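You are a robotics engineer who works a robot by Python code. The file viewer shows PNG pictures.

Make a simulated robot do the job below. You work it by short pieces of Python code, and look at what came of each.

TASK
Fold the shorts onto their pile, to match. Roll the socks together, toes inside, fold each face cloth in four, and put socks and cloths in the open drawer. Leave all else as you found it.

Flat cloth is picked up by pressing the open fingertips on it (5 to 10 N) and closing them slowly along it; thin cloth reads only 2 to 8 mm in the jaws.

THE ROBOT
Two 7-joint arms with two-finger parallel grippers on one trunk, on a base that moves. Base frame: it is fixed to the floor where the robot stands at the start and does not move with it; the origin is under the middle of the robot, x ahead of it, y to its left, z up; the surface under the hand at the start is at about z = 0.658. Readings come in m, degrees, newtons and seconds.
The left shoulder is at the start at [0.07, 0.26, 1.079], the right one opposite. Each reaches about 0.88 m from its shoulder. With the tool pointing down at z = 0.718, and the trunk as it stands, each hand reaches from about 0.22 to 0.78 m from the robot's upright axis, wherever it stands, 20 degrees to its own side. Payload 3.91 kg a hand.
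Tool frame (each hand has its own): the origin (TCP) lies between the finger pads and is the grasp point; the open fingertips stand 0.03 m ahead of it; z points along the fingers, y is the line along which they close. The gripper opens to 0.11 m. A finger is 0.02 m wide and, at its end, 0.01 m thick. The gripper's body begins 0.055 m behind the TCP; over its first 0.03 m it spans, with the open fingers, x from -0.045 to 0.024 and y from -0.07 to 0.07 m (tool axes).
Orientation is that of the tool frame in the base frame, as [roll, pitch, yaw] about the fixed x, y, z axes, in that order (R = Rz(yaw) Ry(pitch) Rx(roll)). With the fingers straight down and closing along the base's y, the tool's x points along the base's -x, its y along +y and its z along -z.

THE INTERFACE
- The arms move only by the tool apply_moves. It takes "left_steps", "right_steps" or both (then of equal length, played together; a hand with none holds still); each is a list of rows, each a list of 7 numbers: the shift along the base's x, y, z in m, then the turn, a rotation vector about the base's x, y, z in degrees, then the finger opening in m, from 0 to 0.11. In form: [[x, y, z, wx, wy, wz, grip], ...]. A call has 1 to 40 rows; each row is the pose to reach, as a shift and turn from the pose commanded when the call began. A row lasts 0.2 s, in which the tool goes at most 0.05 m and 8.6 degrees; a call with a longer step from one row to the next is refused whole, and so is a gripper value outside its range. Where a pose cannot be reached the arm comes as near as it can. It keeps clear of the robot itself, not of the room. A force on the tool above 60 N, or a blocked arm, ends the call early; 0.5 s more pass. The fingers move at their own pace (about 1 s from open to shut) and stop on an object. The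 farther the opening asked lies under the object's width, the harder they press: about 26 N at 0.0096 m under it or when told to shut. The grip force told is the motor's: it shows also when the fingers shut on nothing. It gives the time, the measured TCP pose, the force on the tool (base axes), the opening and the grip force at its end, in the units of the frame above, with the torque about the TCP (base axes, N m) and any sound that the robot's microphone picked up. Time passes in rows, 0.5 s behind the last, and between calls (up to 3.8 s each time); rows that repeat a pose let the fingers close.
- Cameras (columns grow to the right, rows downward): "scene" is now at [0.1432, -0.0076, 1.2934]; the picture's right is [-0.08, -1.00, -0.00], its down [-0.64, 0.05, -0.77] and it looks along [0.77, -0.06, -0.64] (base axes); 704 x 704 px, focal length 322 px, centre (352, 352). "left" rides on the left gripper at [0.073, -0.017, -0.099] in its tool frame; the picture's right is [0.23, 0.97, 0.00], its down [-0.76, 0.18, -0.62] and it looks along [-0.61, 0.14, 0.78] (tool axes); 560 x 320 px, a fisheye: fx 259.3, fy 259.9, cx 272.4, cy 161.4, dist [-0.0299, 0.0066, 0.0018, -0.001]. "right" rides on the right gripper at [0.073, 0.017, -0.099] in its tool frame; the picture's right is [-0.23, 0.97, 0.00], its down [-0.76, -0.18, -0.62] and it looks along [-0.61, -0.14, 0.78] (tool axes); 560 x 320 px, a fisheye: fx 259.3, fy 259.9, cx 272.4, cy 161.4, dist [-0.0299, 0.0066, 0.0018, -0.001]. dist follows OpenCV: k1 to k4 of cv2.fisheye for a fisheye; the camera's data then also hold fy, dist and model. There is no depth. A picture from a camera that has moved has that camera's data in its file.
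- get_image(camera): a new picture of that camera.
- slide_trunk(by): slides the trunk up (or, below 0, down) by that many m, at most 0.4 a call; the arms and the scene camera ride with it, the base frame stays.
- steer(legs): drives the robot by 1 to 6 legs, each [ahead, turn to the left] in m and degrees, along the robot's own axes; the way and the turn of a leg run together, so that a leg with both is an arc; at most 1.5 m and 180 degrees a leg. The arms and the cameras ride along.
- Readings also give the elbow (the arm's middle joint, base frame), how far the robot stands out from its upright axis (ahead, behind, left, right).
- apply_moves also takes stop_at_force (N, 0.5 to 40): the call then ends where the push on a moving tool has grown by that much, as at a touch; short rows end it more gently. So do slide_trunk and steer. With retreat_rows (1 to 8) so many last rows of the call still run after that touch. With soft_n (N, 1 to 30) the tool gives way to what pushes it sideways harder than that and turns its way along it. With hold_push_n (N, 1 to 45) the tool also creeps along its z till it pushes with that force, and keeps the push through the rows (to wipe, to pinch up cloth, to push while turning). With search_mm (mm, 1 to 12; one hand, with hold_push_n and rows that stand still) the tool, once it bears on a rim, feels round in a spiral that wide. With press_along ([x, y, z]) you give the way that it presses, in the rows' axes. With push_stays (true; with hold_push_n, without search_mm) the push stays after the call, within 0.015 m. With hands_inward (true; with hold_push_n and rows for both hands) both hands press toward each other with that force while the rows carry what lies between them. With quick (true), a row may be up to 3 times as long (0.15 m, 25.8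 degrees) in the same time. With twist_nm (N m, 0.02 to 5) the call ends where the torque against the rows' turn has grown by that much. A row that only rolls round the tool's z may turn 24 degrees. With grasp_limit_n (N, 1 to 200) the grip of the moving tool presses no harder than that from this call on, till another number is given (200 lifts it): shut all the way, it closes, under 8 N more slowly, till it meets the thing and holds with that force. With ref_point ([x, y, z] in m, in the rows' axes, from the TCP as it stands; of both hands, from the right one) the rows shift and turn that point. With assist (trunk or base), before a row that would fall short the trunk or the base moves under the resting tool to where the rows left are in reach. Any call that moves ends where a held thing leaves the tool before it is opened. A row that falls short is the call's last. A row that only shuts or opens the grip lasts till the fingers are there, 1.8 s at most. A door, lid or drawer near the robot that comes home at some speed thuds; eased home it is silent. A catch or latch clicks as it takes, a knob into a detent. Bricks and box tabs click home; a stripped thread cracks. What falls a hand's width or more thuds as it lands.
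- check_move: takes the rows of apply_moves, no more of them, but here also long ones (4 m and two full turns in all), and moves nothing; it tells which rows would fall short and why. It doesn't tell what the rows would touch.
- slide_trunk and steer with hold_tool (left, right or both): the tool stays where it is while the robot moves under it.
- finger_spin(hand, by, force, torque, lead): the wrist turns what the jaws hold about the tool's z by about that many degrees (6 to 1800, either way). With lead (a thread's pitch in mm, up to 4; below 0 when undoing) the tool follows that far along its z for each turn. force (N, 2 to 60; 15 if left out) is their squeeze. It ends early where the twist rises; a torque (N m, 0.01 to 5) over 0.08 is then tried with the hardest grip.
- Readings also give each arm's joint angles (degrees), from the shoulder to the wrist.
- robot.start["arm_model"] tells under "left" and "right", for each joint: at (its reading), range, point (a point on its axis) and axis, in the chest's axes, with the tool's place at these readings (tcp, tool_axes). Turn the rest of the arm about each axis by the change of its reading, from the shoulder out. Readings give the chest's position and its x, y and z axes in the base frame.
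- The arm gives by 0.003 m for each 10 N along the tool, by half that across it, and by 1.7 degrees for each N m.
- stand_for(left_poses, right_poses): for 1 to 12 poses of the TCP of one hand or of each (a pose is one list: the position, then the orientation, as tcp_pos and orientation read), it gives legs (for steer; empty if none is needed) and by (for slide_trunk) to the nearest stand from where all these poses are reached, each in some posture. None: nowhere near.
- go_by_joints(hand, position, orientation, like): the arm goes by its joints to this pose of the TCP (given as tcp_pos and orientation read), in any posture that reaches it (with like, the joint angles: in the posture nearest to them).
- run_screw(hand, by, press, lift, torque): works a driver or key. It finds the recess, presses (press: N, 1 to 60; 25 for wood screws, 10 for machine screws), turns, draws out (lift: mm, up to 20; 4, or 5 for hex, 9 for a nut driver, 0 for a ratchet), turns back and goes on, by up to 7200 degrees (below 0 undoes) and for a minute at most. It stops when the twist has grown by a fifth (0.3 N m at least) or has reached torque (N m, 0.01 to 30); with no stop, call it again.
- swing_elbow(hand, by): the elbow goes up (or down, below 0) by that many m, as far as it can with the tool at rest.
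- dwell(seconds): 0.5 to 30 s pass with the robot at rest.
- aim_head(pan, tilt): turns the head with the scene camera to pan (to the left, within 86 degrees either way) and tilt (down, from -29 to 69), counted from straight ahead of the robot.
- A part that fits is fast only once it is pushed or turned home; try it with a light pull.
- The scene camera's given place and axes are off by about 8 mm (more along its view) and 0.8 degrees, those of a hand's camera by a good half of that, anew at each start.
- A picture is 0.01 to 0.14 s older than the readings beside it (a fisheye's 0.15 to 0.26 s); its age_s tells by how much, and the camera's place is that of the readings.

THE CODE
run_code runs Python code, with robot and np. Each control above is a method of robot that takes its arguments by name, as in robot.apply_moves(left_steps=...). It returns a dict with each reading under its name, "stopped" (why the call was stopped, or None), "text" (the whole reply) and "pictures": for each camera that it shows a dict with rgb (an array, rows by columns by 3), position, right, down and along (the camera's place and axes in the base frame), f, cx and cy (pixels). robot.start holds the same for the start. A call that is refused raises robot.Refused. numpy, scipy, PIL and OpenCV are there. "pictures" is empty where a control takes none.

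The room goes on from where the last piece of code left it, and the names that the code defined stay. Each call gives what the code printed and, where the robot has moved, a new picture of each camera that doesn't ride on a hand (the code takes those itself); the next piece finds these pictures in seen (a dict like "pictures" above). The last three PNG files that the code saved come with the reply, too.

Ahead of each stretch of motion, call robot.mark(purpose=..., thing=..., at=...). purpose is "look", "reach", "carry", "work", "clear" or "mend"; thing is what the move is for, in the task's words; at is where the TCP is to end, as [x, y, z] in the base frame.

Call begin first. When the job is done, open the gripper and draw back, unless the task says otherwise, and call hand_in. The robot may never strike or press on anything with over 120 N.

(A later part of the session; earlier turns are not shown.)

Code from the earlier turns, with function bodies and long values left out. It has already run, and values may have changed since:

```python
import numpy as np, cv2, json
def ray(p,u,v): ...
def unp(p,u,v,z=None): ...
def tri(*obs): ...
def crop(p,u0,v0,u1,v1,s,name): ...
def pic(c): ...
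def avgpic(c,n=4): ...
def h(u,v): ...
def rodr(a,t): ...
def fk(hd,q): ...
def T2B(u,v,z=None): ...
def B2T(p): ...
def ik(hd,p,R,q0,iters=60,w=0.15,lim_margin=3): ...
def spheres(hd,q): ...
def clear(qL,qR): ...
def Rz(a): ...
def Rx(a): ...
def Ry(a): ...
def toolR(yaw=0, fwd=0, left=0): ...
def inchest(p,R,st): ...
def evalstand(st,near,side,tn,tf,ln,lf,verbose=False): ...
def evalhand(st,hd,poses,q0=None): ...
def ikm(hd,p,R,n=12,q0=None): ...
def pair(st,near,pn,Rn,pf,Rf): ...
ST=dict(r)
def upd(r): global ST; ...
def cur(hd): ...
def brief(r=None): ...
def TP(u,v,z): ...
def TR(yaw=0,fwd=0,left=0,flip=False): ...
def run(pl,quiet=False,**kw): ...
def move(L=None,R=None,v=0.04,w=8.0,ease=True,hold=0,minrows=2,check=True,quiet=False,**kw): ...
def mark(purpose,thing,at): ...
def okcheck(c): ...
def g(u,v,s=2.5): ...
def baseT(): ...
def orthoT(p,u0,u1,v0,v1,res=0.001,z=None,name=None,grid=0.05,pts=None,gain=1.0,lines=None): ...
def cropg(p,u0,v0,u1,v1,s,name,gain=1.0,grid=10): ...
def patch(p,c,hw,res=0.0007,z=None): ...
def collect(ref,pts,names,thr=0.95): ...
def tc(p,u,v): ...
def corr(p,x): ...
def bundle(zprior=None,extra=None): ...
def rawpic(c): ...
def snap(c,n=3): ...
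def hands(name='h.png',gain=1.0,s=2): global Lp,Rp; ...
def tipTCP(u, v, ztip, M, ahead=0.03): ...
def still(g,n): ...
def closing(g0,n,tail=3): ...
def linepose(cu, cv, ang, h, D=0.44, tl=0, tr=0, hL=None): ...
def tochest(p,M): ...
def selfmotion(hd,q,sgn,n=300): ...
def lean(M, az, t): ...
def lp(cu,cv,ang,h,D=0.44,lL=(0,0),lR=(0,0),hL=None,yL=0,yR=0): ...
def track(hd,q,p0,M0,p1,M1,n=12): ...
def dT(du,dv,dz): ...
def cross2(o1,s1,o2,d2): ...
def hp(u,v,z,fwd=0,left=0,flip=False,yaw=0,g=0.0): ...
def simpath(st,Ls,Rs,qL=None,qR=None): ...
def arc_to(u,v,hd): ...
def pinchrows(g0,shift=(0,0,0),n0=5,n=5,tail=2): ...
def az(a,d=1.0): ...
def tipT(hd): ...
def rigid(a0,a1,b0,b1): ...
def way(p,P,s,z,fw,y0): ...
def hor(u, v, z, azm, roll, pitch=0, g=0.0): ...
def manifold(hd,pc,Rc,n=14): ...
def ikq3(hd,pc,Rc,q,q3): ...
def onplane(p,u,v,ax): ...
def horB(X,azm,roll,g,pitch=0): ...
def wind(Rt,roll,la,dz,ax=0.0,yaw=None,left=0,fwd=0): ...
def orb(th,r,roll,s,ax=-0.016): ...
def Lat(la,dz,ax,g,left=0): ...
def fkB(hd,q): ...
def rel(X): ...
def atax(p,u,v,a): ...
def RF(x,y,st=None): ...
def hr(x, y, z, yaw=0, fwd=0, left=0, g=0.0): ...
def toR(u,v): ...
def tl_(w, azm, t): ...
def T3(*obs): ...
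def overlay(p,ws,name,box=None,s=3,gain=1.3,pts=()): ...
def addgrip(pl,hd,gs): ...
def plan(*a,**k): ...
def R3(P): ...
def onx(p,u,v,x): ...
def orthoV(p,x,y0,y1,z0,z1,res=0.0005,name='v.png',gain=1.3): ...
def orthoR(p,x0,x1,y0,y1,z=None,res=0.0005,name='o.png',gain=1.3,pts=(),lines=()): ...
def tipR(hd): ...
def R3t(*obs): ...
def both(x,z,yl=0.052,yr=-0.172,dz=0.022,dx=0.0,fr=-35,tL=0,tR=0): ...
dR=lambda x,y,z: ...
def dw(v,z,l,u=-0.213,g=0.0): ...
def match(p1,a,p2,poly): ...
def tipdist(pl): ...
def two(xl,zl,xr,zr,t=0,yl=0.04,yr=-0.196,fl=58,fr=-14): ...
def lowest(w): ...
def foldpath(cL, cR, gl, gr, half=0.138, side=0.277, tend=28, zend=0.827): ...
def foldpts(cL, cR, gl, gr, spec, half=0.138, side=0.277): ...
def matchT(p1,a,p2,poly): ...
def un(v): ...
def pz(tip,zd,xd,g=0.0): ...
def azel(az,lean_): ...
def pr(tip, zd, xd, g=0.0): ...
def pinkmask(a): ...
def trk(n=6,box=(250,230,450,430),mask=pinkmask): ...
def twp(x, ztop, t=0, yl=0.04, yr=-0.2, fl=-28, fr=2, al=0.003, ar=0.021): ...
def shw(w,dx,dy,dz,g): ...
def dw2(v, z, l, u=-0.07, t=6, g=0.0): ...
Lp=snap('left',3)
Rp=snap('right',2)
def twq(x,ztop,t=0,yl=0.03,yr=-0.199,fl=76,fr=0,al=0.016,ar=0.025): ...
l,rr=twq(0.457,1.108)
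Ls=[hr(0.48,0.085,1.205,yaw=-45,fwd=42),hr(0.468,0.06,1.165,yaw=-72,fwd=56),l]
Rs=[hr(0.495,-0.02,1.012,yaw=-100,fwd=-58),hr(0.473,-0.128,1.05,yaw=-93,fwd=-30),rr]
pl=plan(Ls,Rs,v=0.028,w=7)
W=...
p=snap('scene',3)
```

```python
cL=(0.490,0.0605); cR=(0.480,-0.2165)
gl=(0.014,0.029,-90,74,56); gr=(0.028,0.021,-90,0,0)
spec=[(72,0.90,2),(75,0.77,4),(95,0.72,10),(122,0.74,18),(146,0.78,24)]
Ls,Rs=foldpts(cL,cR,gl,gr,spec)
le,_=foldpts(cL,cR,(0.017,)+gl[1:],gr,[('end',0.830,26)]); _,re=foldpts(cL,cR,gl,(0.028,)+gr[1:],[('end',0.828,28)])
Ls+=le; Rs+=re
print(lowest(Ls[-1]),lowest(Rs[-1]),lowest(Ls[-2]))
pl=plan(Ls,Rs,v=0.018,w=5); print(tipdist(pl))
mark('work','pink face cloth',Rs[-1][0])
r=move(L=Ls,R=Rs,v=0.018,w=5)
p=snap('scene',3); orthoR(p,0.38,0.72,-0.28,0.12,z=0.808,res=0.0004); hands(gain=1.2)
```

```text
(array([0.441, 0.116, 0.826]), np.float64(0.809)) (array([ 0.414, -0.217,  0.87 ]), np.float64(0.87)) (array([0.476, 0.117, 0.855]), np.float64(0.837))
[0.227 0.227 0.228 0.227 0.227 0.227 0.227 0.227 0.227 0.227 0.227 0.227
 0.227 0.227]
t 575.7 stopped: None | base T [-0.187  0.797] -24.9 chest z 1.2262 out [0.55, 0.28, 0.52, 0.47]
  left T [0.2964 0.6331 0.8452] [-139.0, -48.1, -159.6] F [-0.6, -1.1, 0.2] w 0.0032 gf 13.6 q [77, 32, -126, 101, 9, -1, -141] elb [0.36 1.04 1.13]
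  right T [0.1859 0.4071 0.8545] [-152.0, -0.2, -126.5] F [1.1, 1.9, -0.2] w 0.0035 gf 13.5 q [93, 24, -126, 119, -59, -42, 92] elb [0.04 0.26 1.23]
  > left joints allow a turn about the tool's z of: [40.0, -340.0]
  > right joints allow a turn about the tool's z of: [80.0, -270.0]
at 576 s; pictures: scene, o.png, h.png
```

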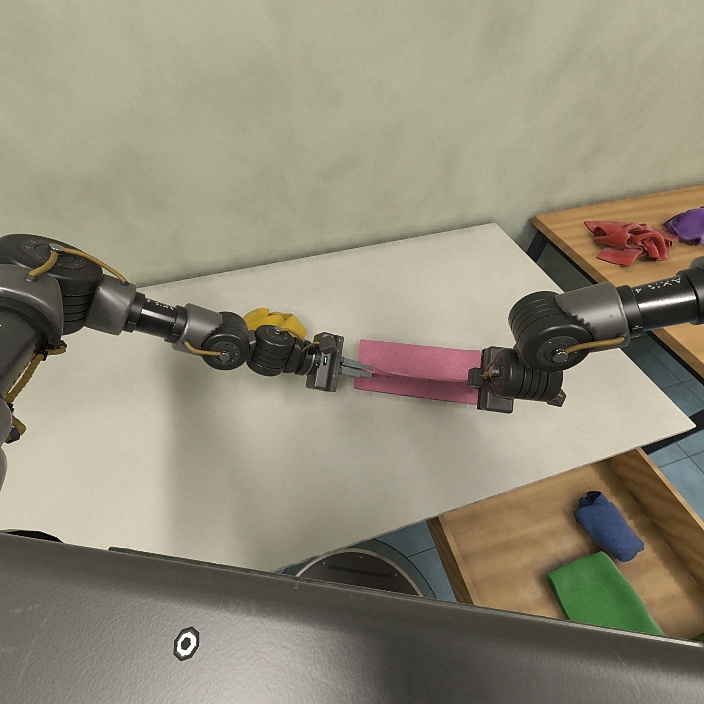

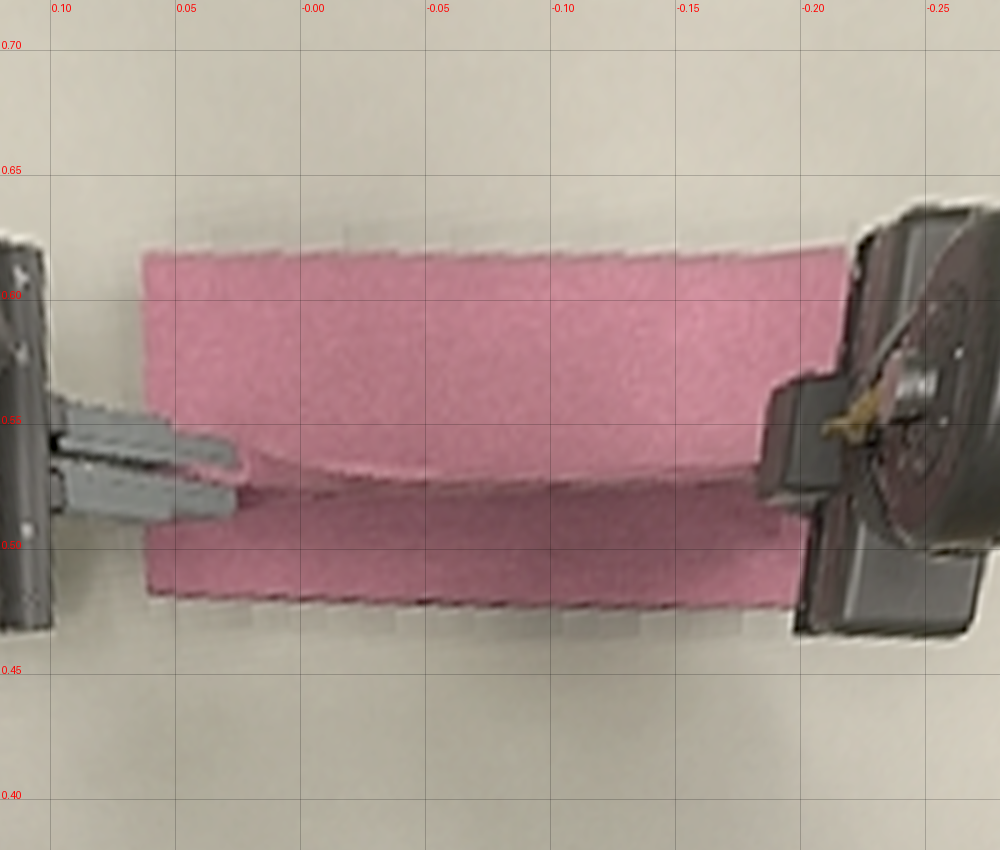

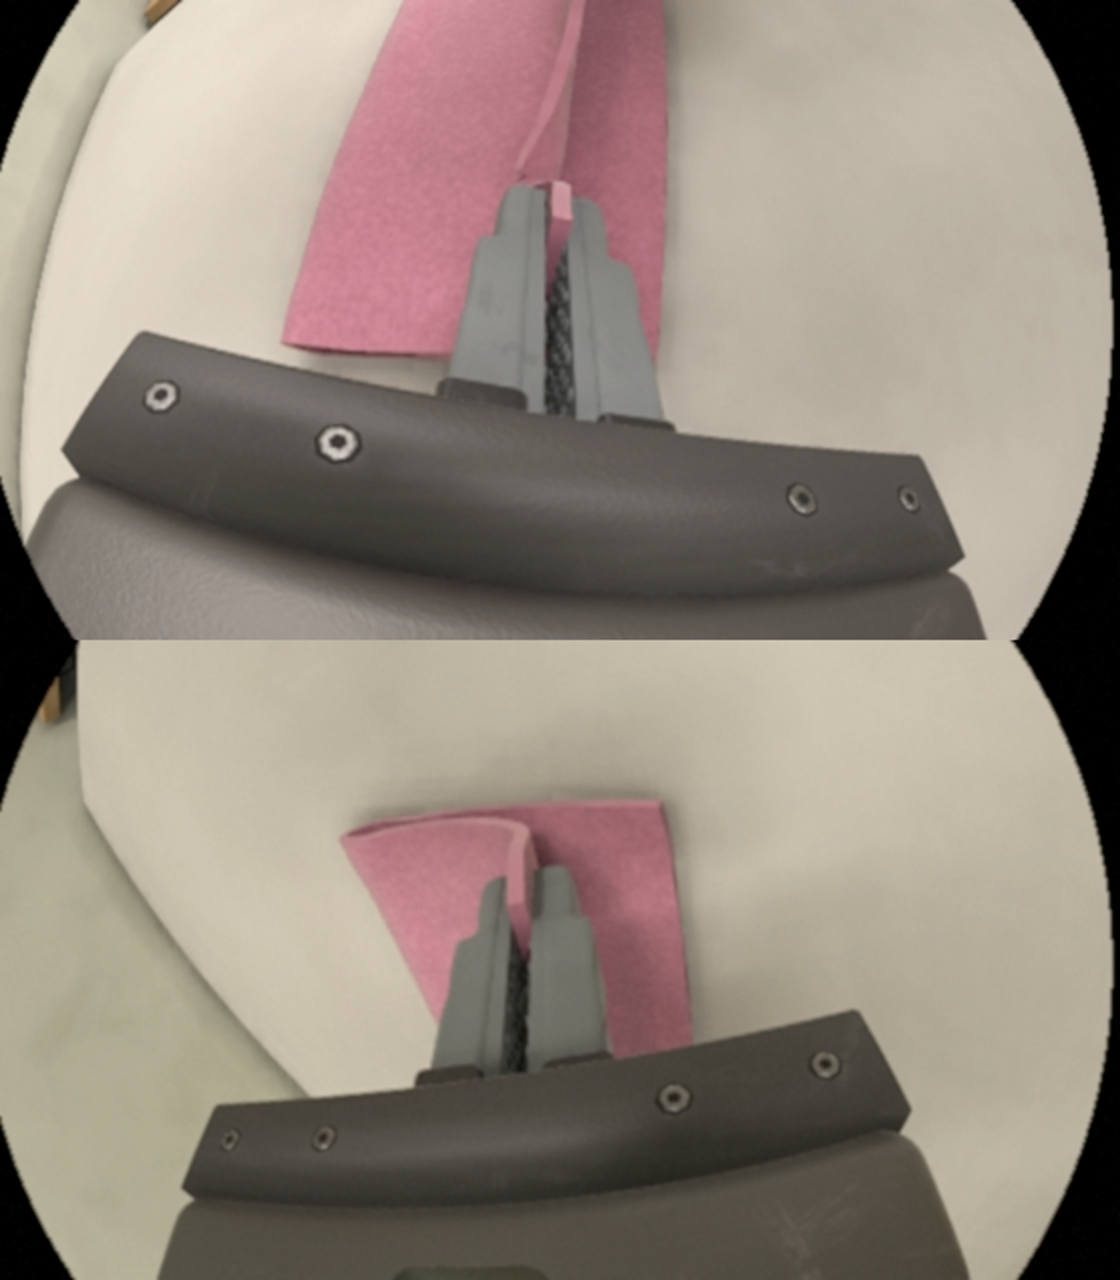

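```python
l,rr=Ls[-1],Rs[-1]
L_=[shw(l,-0.001,-0.002,0.0,0.0),shw(l,-0.018,0.016,0.007,0.026),shw(l,-0.026,0.05,0.04,0.026),hr(0.47,0.17,0.94,yaw=-65,fwd=30,left=10,g=0.03)]
R_=[shw(rr,-0.003,0.001,-0.001,0.0),shw(rr,-0.026,-0.014,0.005,0.028),shw(rr,-0.036,-0.035,0.05,0.028),hr(0.50,-0.19,0.925,yaw=-60,fwd=0,left=12,g=0.04)]
mark('clear','pink face cloth',R_[-1][0])
pl=plan(L_[:1],R_[:1],v=0.01,ease=False)
pl=addgrip(pl,'both',[0.024])
r=run(pl,quiet=True)
r=move(L=L_[1:],R=R_[1:],v=0.018,w=6)
p=snap('scene',3); orthoR(p,0.38,0.72,-0.28,0.12,z=0.808,res=0.0004); hands(gain=1.2)
```

```text
t 580.4 stopped: None | base T [-0.187  0.797] -24.9 chest z 1.2256 out [0.54, 0.28, 0.57, 0.52]
  left T [0.3059 0.7686 0.9664] [-168.2, -29.3, -105.6] F [0.0, -0.1, 0.0] w 0.0304 gf 0.1 q [107, 42, -124, 133, -39, -24, -78] elb [0.35 1.1  1.3 ]
  right T [0.18   0.4134 0.9543] [-168.0, 0.5, -94.9] F [-0.1, 0.3, 0.1] w 0.0395 gf 0.0 q [106, 32, -118, 119, -60, -6, 54] elb [-0.01  0.24  1.3 ]
  > left joints allow a turn about the tool's z of: [90.0, -250.0]
  > right joints allow a turn about the tool's z of: [120.0, -230.0]
at 580 s; pictures: scene, o.png, h.png
```

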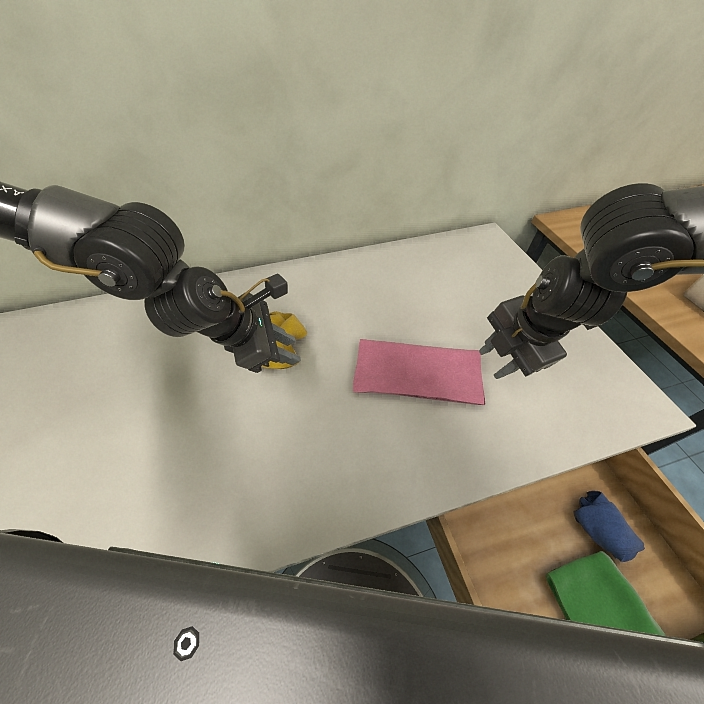

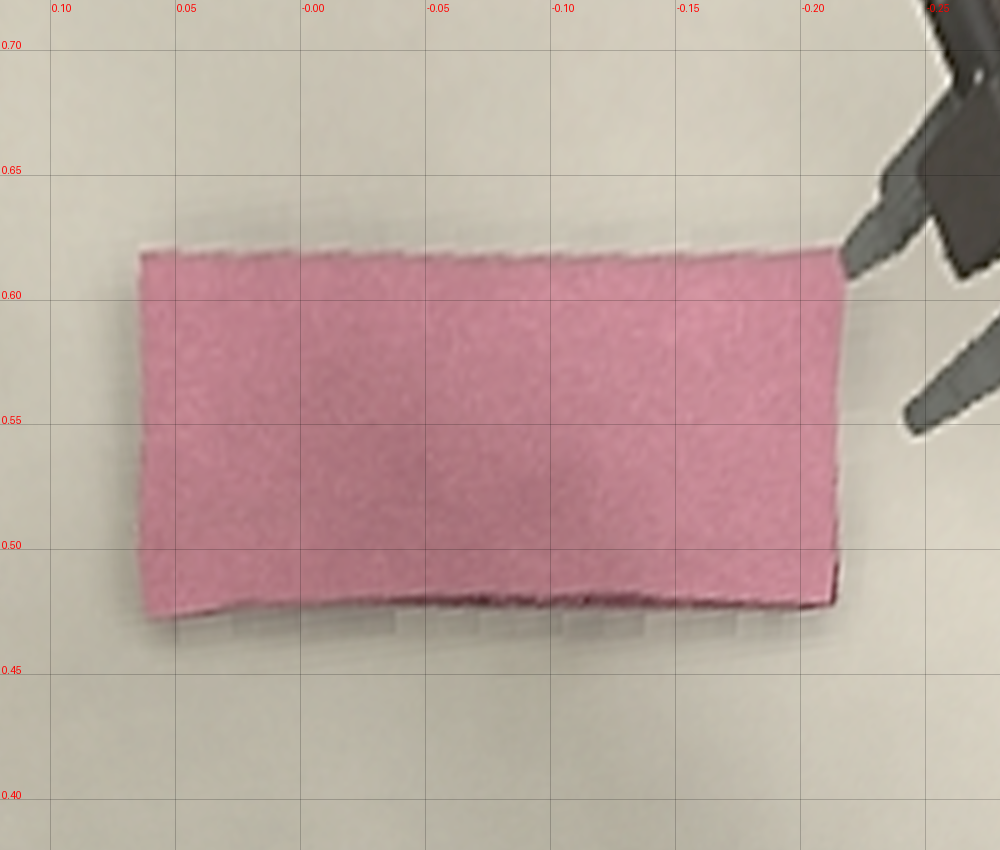

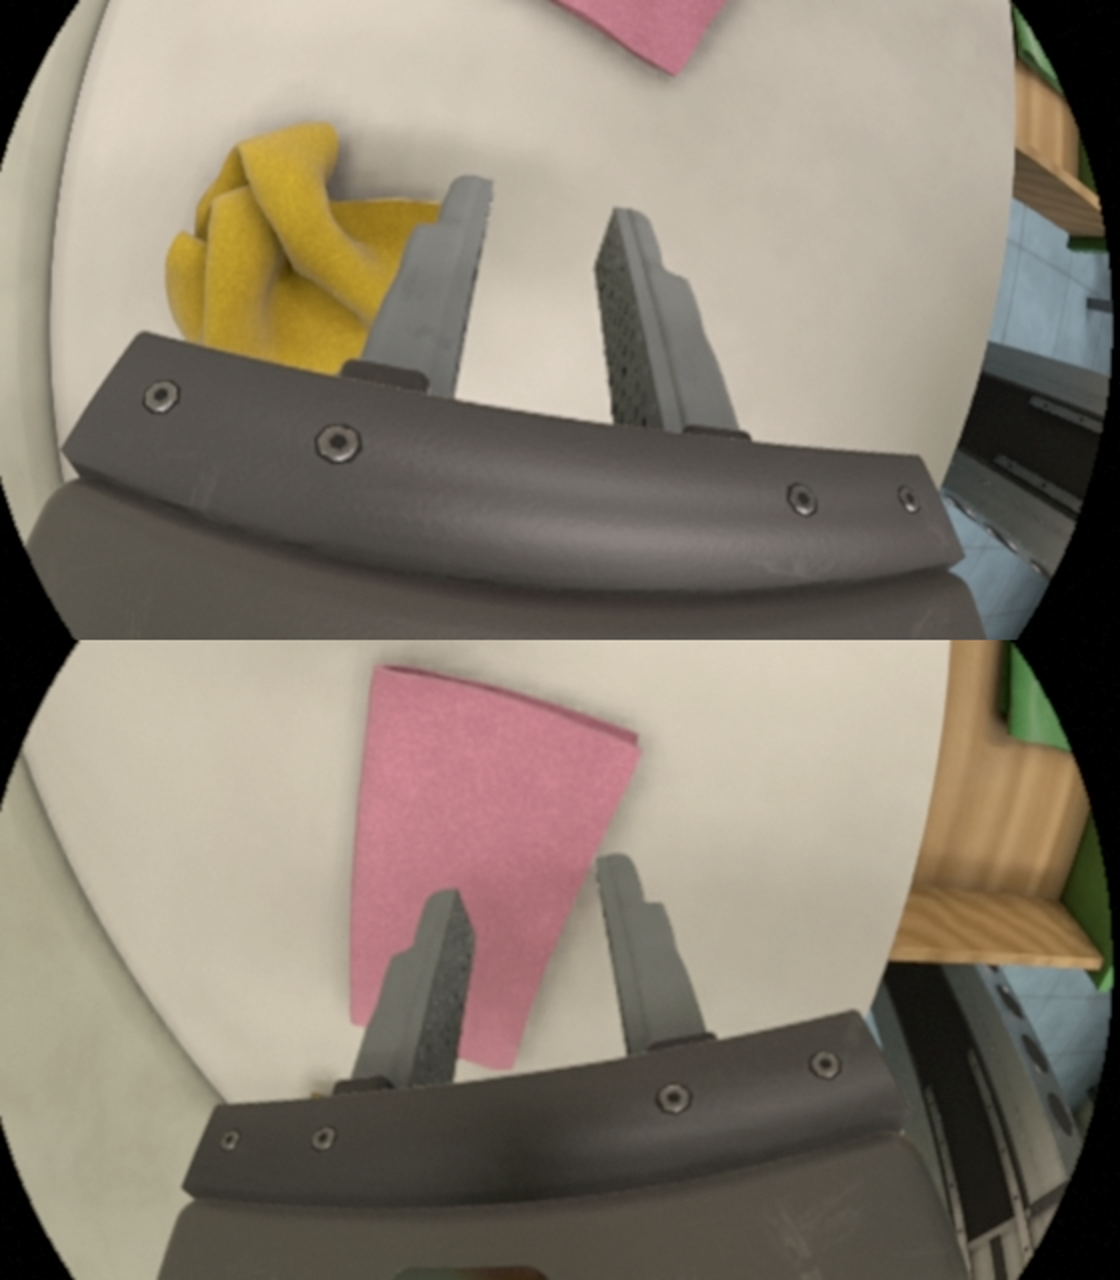

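```python
hov=hr(0.546,-0.076,0.816,yaw=0,g=0.066)
mark('reach','pink face cloth',hov[0])
r=move(R=[hr(0.535,-0.105,0.875,yaw=-15,left=3,g=0.06),hov],v=0.03,quiet=True)
mark('work','pink face cloth',hov[0])
rows=still(0.066,4)+[[0,0,0,0,0,0,float(g)] for g in np.linspace(0.066,0.024,6)[1:]]+still(0.024,2)
r=run(dict(right_steps=rows),hold_push_n=7)
p=snap('scene',3); cropg(p,340,300,510,420,7,'c.png',gain=1.2); hands(gain=1.2)
```

```text
t 587.1 stopped: None | base T [-0.187  0.797] -24.9 chest z 1.2269 out [0.64, 0.28, 0.57, 0.33]
  left T [0.3058 0.7687 0.9664] [-168.2, -29.3, -105.7] F [0.1, -0.2, 0.0] w 0.0304 gf 0.1 q [107, 42, -124, 133, -38, -24, -78] elb [0.35 1.1  1.3 ]
  right T [0.2766 0.4987 0.8368] [179.8, -0.5, -34.7] F [0.8, -0.6, 7.3] w 0.0252 gf 2.3 q [94, 3, -127, 82, -54, 8, -10] elb [0.12 0.38 1.23]
  > right joints allow a turn about the tool's z of: [190.0, -170.0]
at 587 s; pictures: scene, c.png, h.png
```

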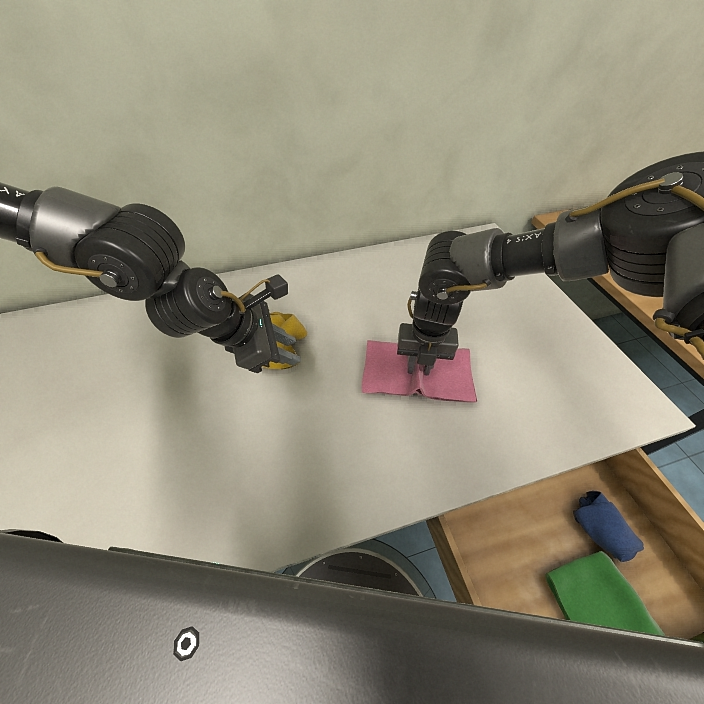

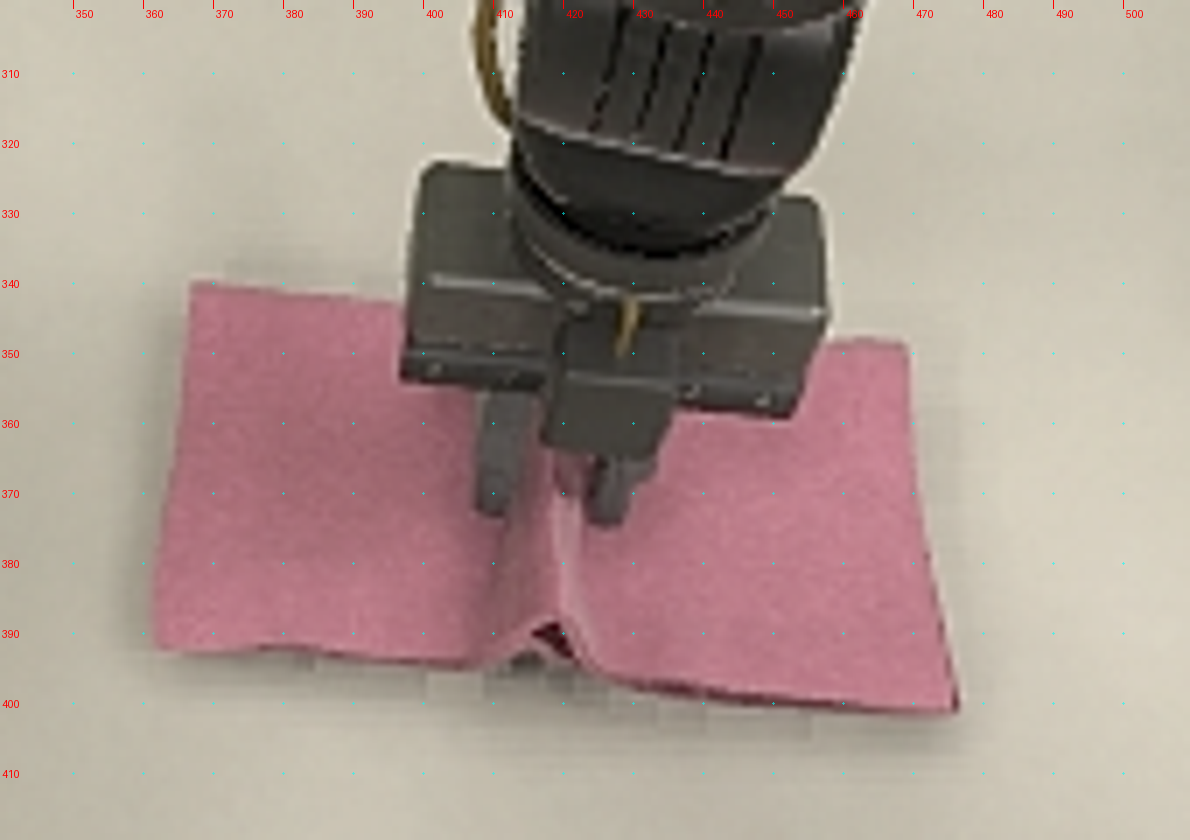

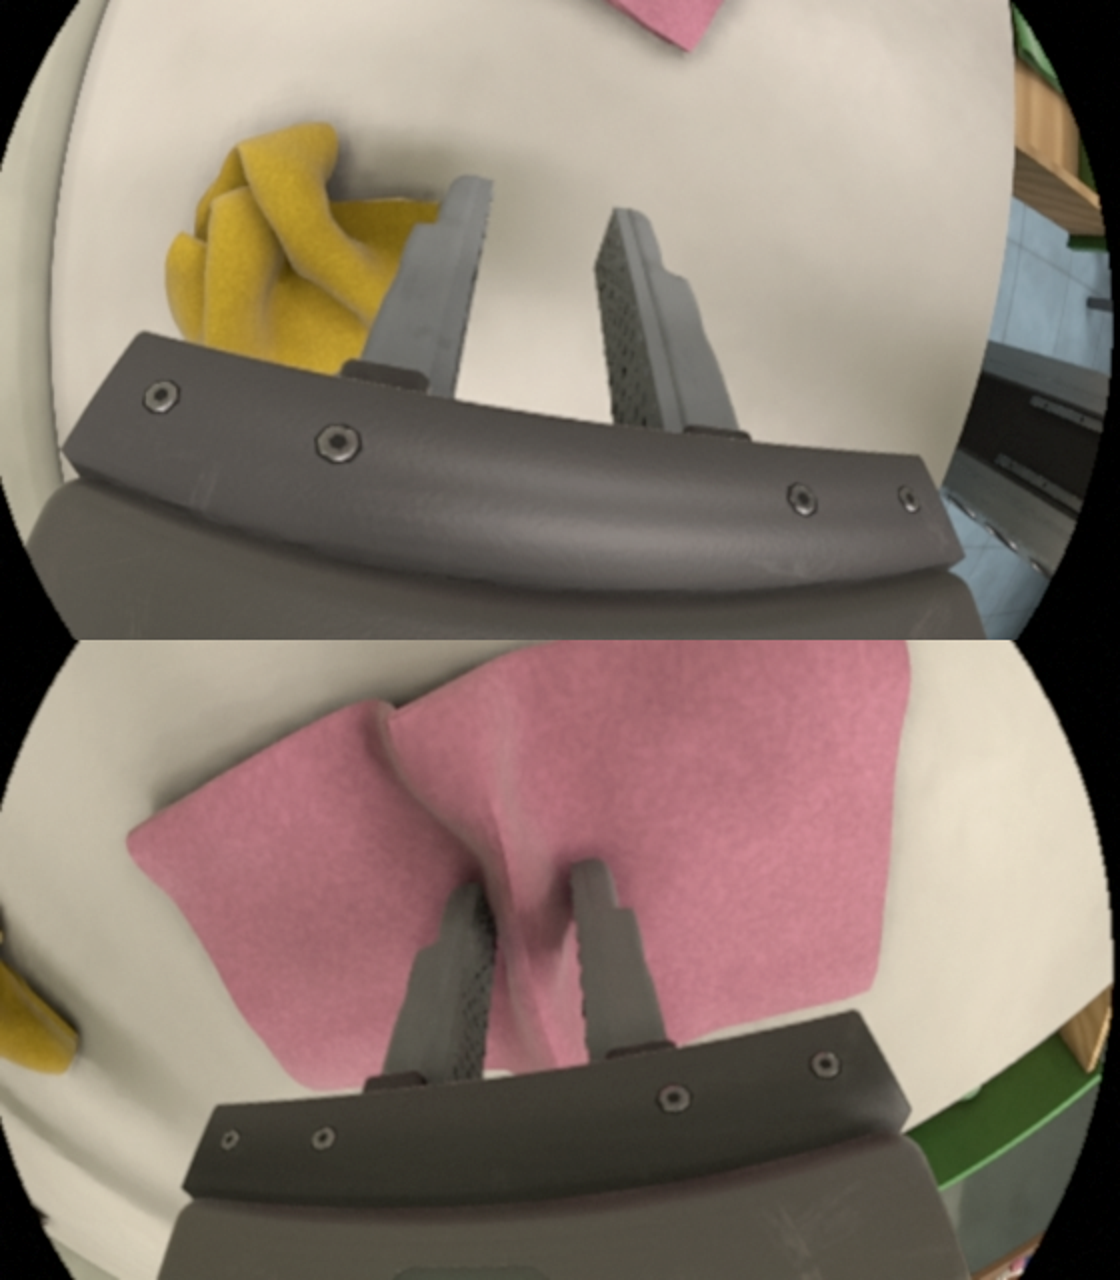

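```python
rows=[[0,0,0.006,0,0,0,0.024],[0,0,0.012,0,0,0,0.024],[0,0,0.013,0,0,0,0.045],[0,0,0.012,0,0,0,0.066],[0,0,0.010,0,0,0,0.066]]
r=run(dict(right_steps=rows),quiet=True); print(r['right_grip_width'],tipR('right'))
p=snap('scene',2); cropg(p,340,300,510,420,7,'c2.png',gain=1.2)
r=run(dict(right_steps=pinchrows(0.066,n0=4,n=7,tail=4)),hold_push_n=7)
p=snap('scene',3); cropg(p,340,300,510,420,7,'c.png',gain=1.2); hands(gain=1.2)
```

```text
0.0655 [ 0.5466 -0.076   0.8146]
t 593.9 stopped: None | base T [-0.187  0.797] -24.9 chest z 1.2269 out [0.64, 0.28, 0.57, 0.33]
  left T [0.3058 0.7689 0.9665] [-168.2, -29.3, -105.7] F [0.2, -0.1, 0.0] w 0.0304 gf 0.0 q [107, 42, -124, 133, -38, -24, -78] elb [0.35 1.1  1.3 ]
  right T [0.2767 0.4988 0.8365] [180.0, -0.4, -34.7] F [-0.4, 1.1, 7.2] w 0.0178 gf 12.5 q [94, 3, -126, 82, -54, 8, -10] elb [0.12 0.38 1.23]
  > right joints allow a turn about the tool's z of: [190.0, -170.0]
at 594 s; pictures: scene, c2.png, c.png, h.png
```

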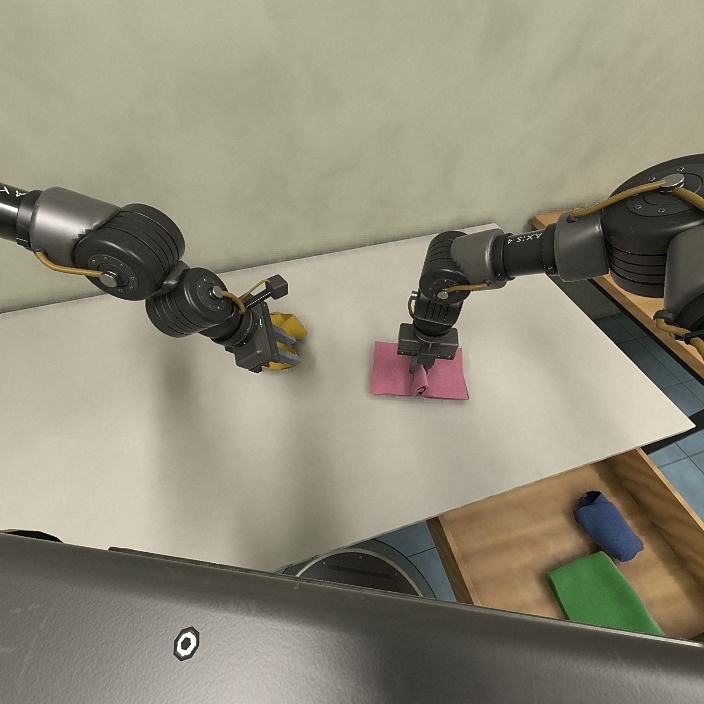

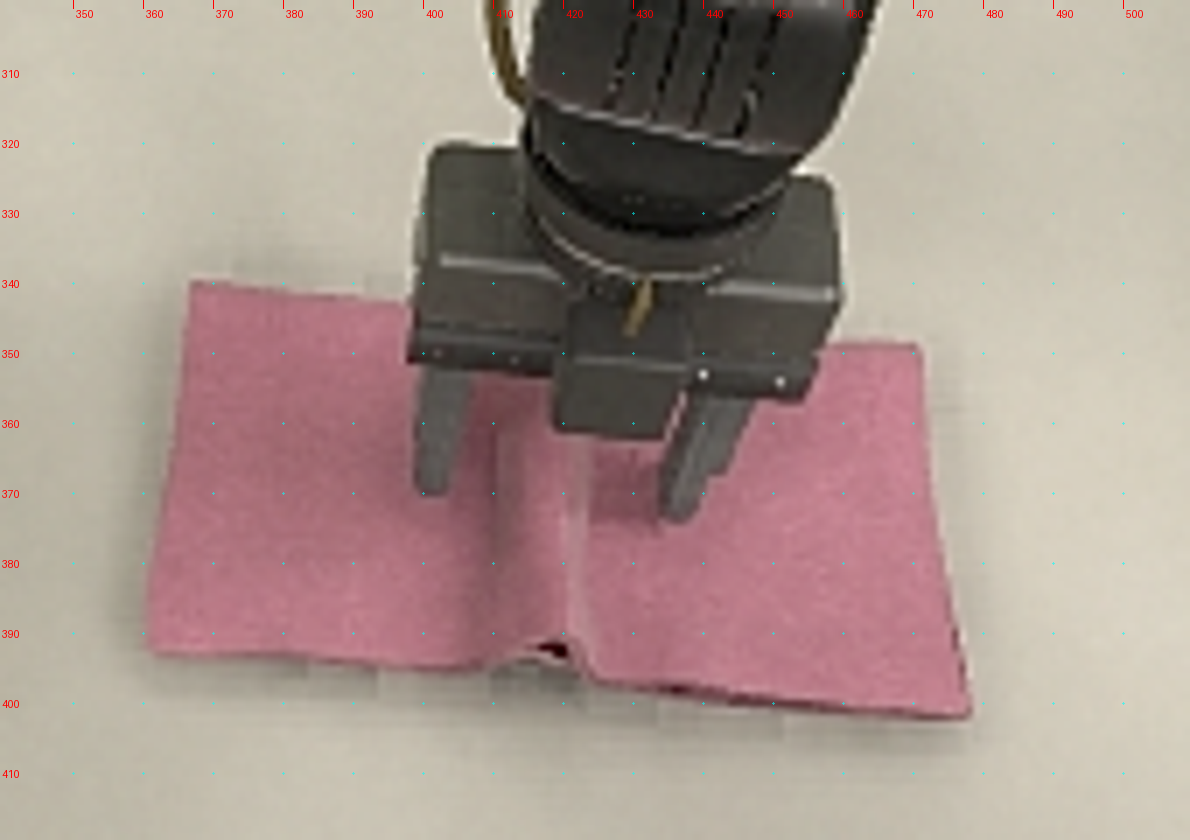

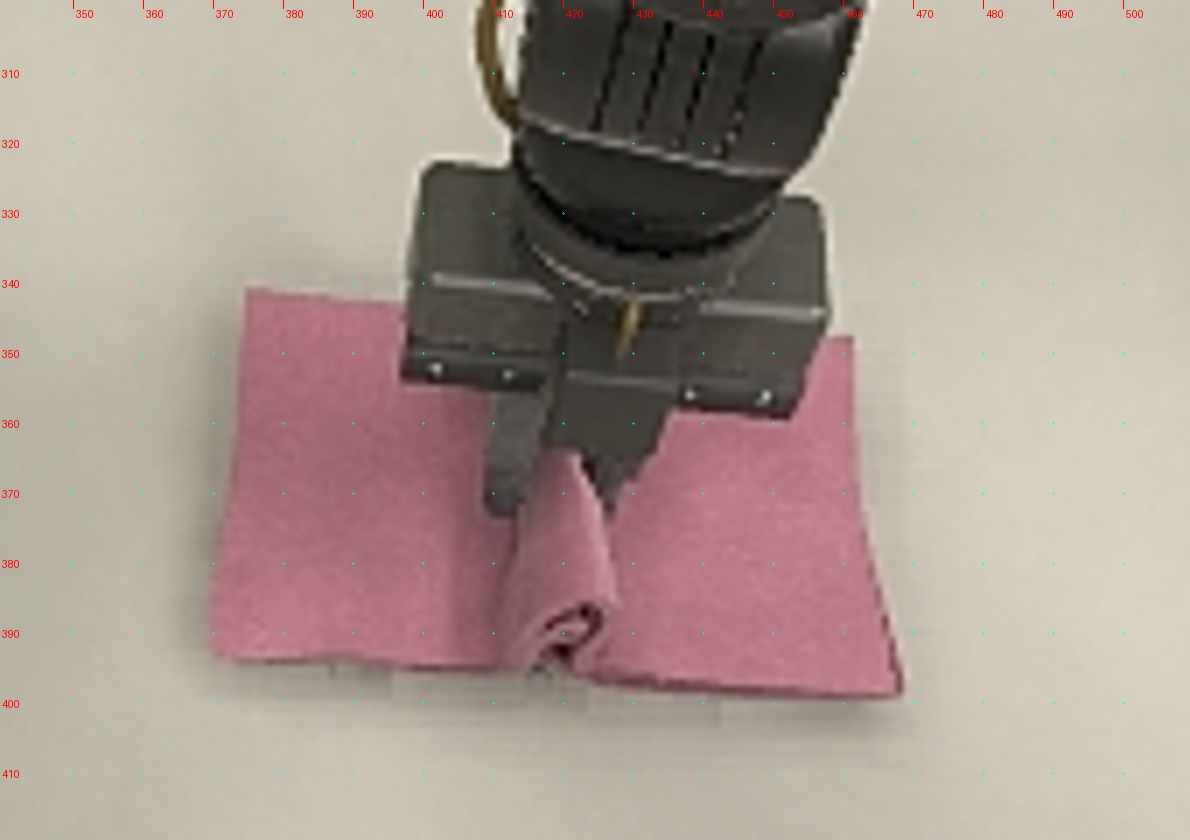

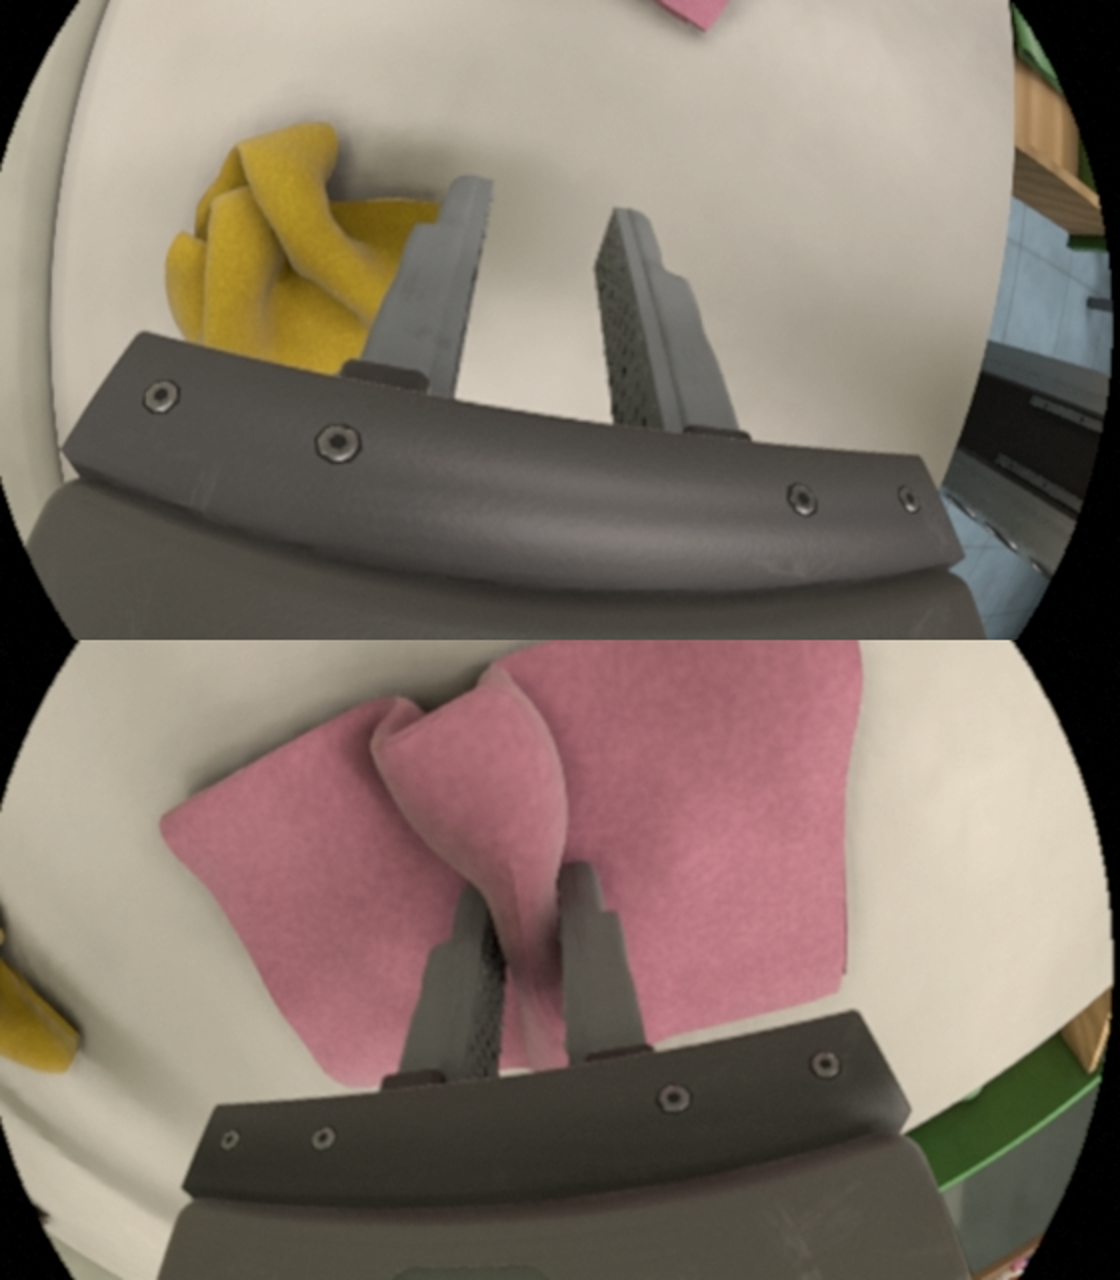

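```python
ws=[hr(0.546,-0.076,0.85,yaw=0),hr(0.535,-0.08,0.905,yaw=0),hr(0.50,-0.09,0.955,yaw=0)]
mark('work','pink face cloth',ws[-1][0])
r=move(R=ws,v=0.014)
p=snap('scene',3); cropg(p,385,305,485,425,9,'c.png',gain=1.3); hands(gain=1.2)
```

```text
t 597.2 stopped: None | base T [-0.187  0.797] -24.9 chest z 1.2266 out [0.6, 0.28, 0.57, 0.37]
  left T [0.3063 0.7684 0.9662] [-168.2, -29.3, -105.6] F [0.0, 0.0, 0.2] w 0.0304 gf 0.1 q [107, 42, -124, 133, -38, -24, -78] elb [0.35 1.1  1.3 ]
  right T [0.2279 0.5043 0.982 ] [179.9, 0.4, -34.8] F [-0.1, 0.4, -0.5] w 0.0147 gf 12.2 q [110, 11, -117, 104, -63, 14, 1] elb [0.08 0.34 1.34]
  > right joints allow a turn about the tool's z of: [170.0, -180.0]
at 598 s; pictures: scene, c.png, h.png
```

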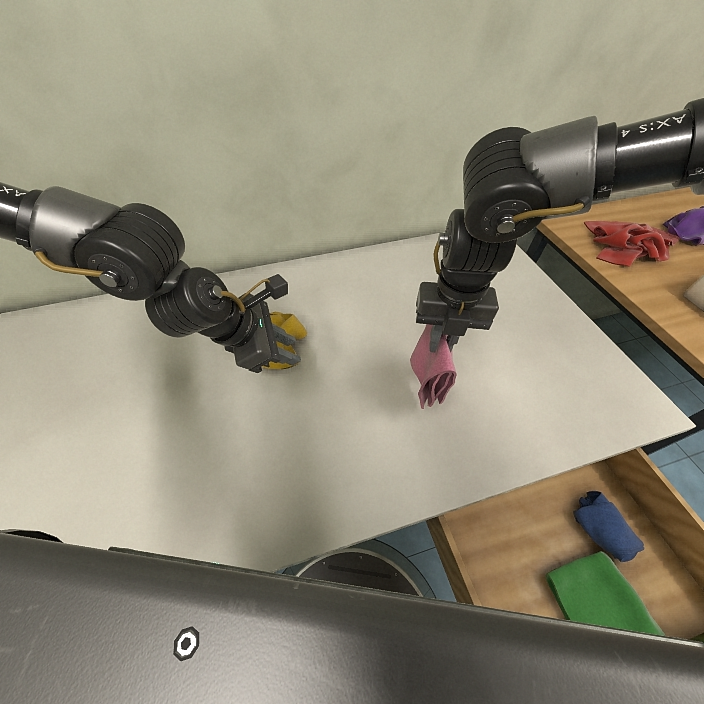

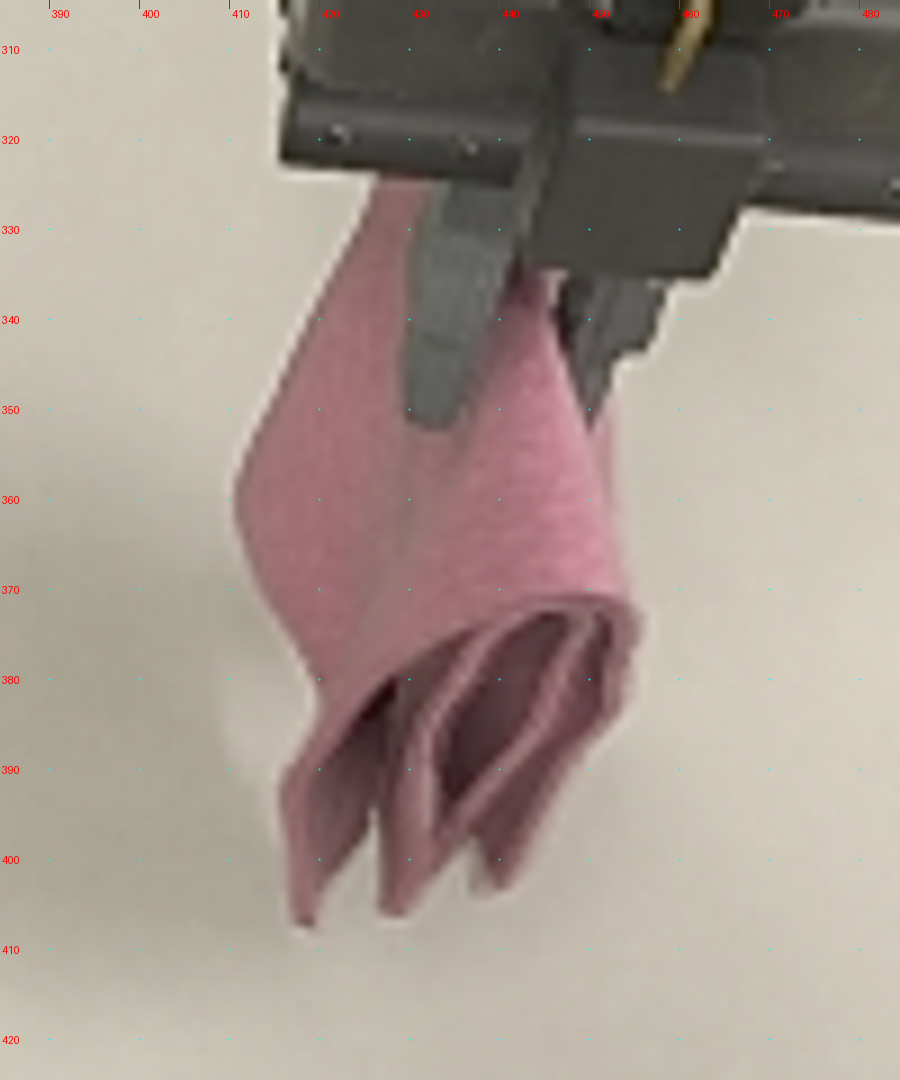

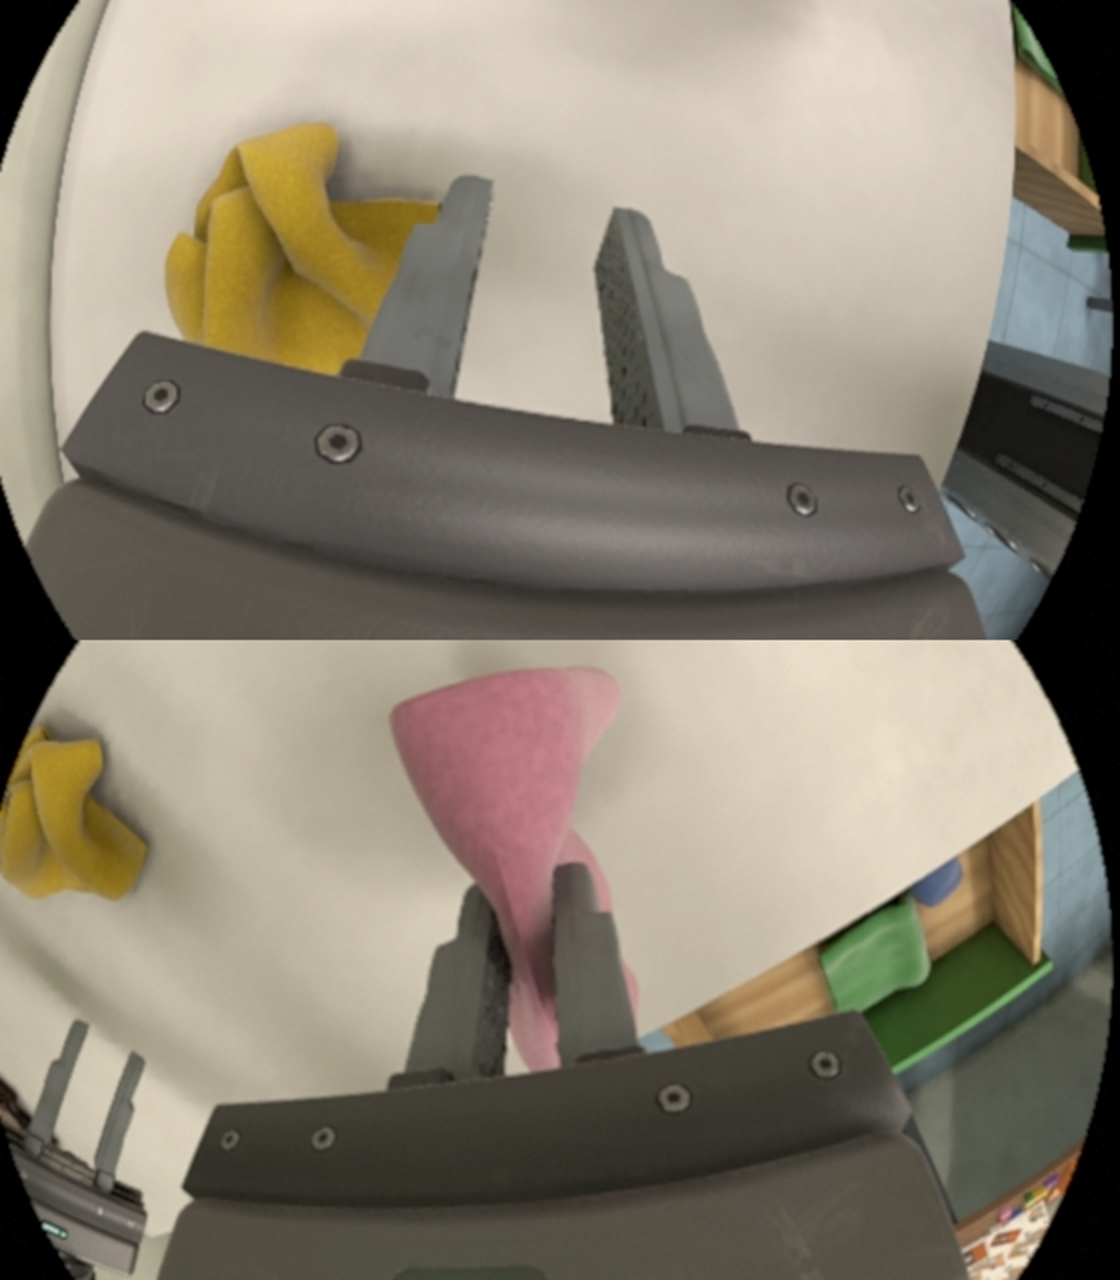

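```python
pW3=p; LW3=Lp; RW3=Rp
mark('carry','pink face cloth',TP(-0.063,0.33,0.71))
r=upd(robot.steer(legs=[[-0.03,-37]])); print(baseT(),r['right_grip_width'])
ws=[hp(-0.085,0.40,0.945,flip=True,yaw=-120,g=0),dw2(0.465,0.89,8,-0.092,4),dw2(0.498,0.825,12,-0.088),dw2(0.505,0.788,14,-0.082),dw2(0.482,0.763,17,-0.077),dw2(0.44,0.746,20,-0.072),dw2(0.398,0.725,22,-0.065),dw2(0.368,0.711,23,-0.061),dw2(0.343,0.699,24,-0.06)]
r=move(R=ws,v=0.03)
p=snap('scene',3); cropg(p,350,350,510,500,7,'c.png',gain=1.3); orthoT(p,-0.32,0.02,0.12,0.58,res=0.0005,z=0.675,name='o.png',gain=1.4)
hands(gain=1.4)
```

```text
(np.float64(-0.2033750540141004), np.float64(0.8209585357402416), np.float64(-62.4)) 0.0112
t 606.6 stopped: None | base T [-0.203  0.821] -62.4 chest z 1.2264 out [0.62, 0.28, 0.57, 0.39]
  left T [0.1644 0.4986 0.9662] [-168.2, -29.3, -143.0] F [0.2, -0.3, 0.1] w 0.0304 gf 0.1 q [107, 42, -124, 133, -39, -24, -78] elb [0.4  0.73 1.3 ]
  right T [-0.0637  0.3306  0.7267] [156.3, 5.0, 168.0] F [0.3, 0.6, -0.3] w 0.0109 gf 12.5 q [75, 11, -120, 64, -51, 23, 87] elb [-0.27  0.3   1.11]
  > right joints allow a turn about the tool's z of: [110.0, -280.0]
at 607 s; pictures: scene, c.png, o.png, h.png
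```

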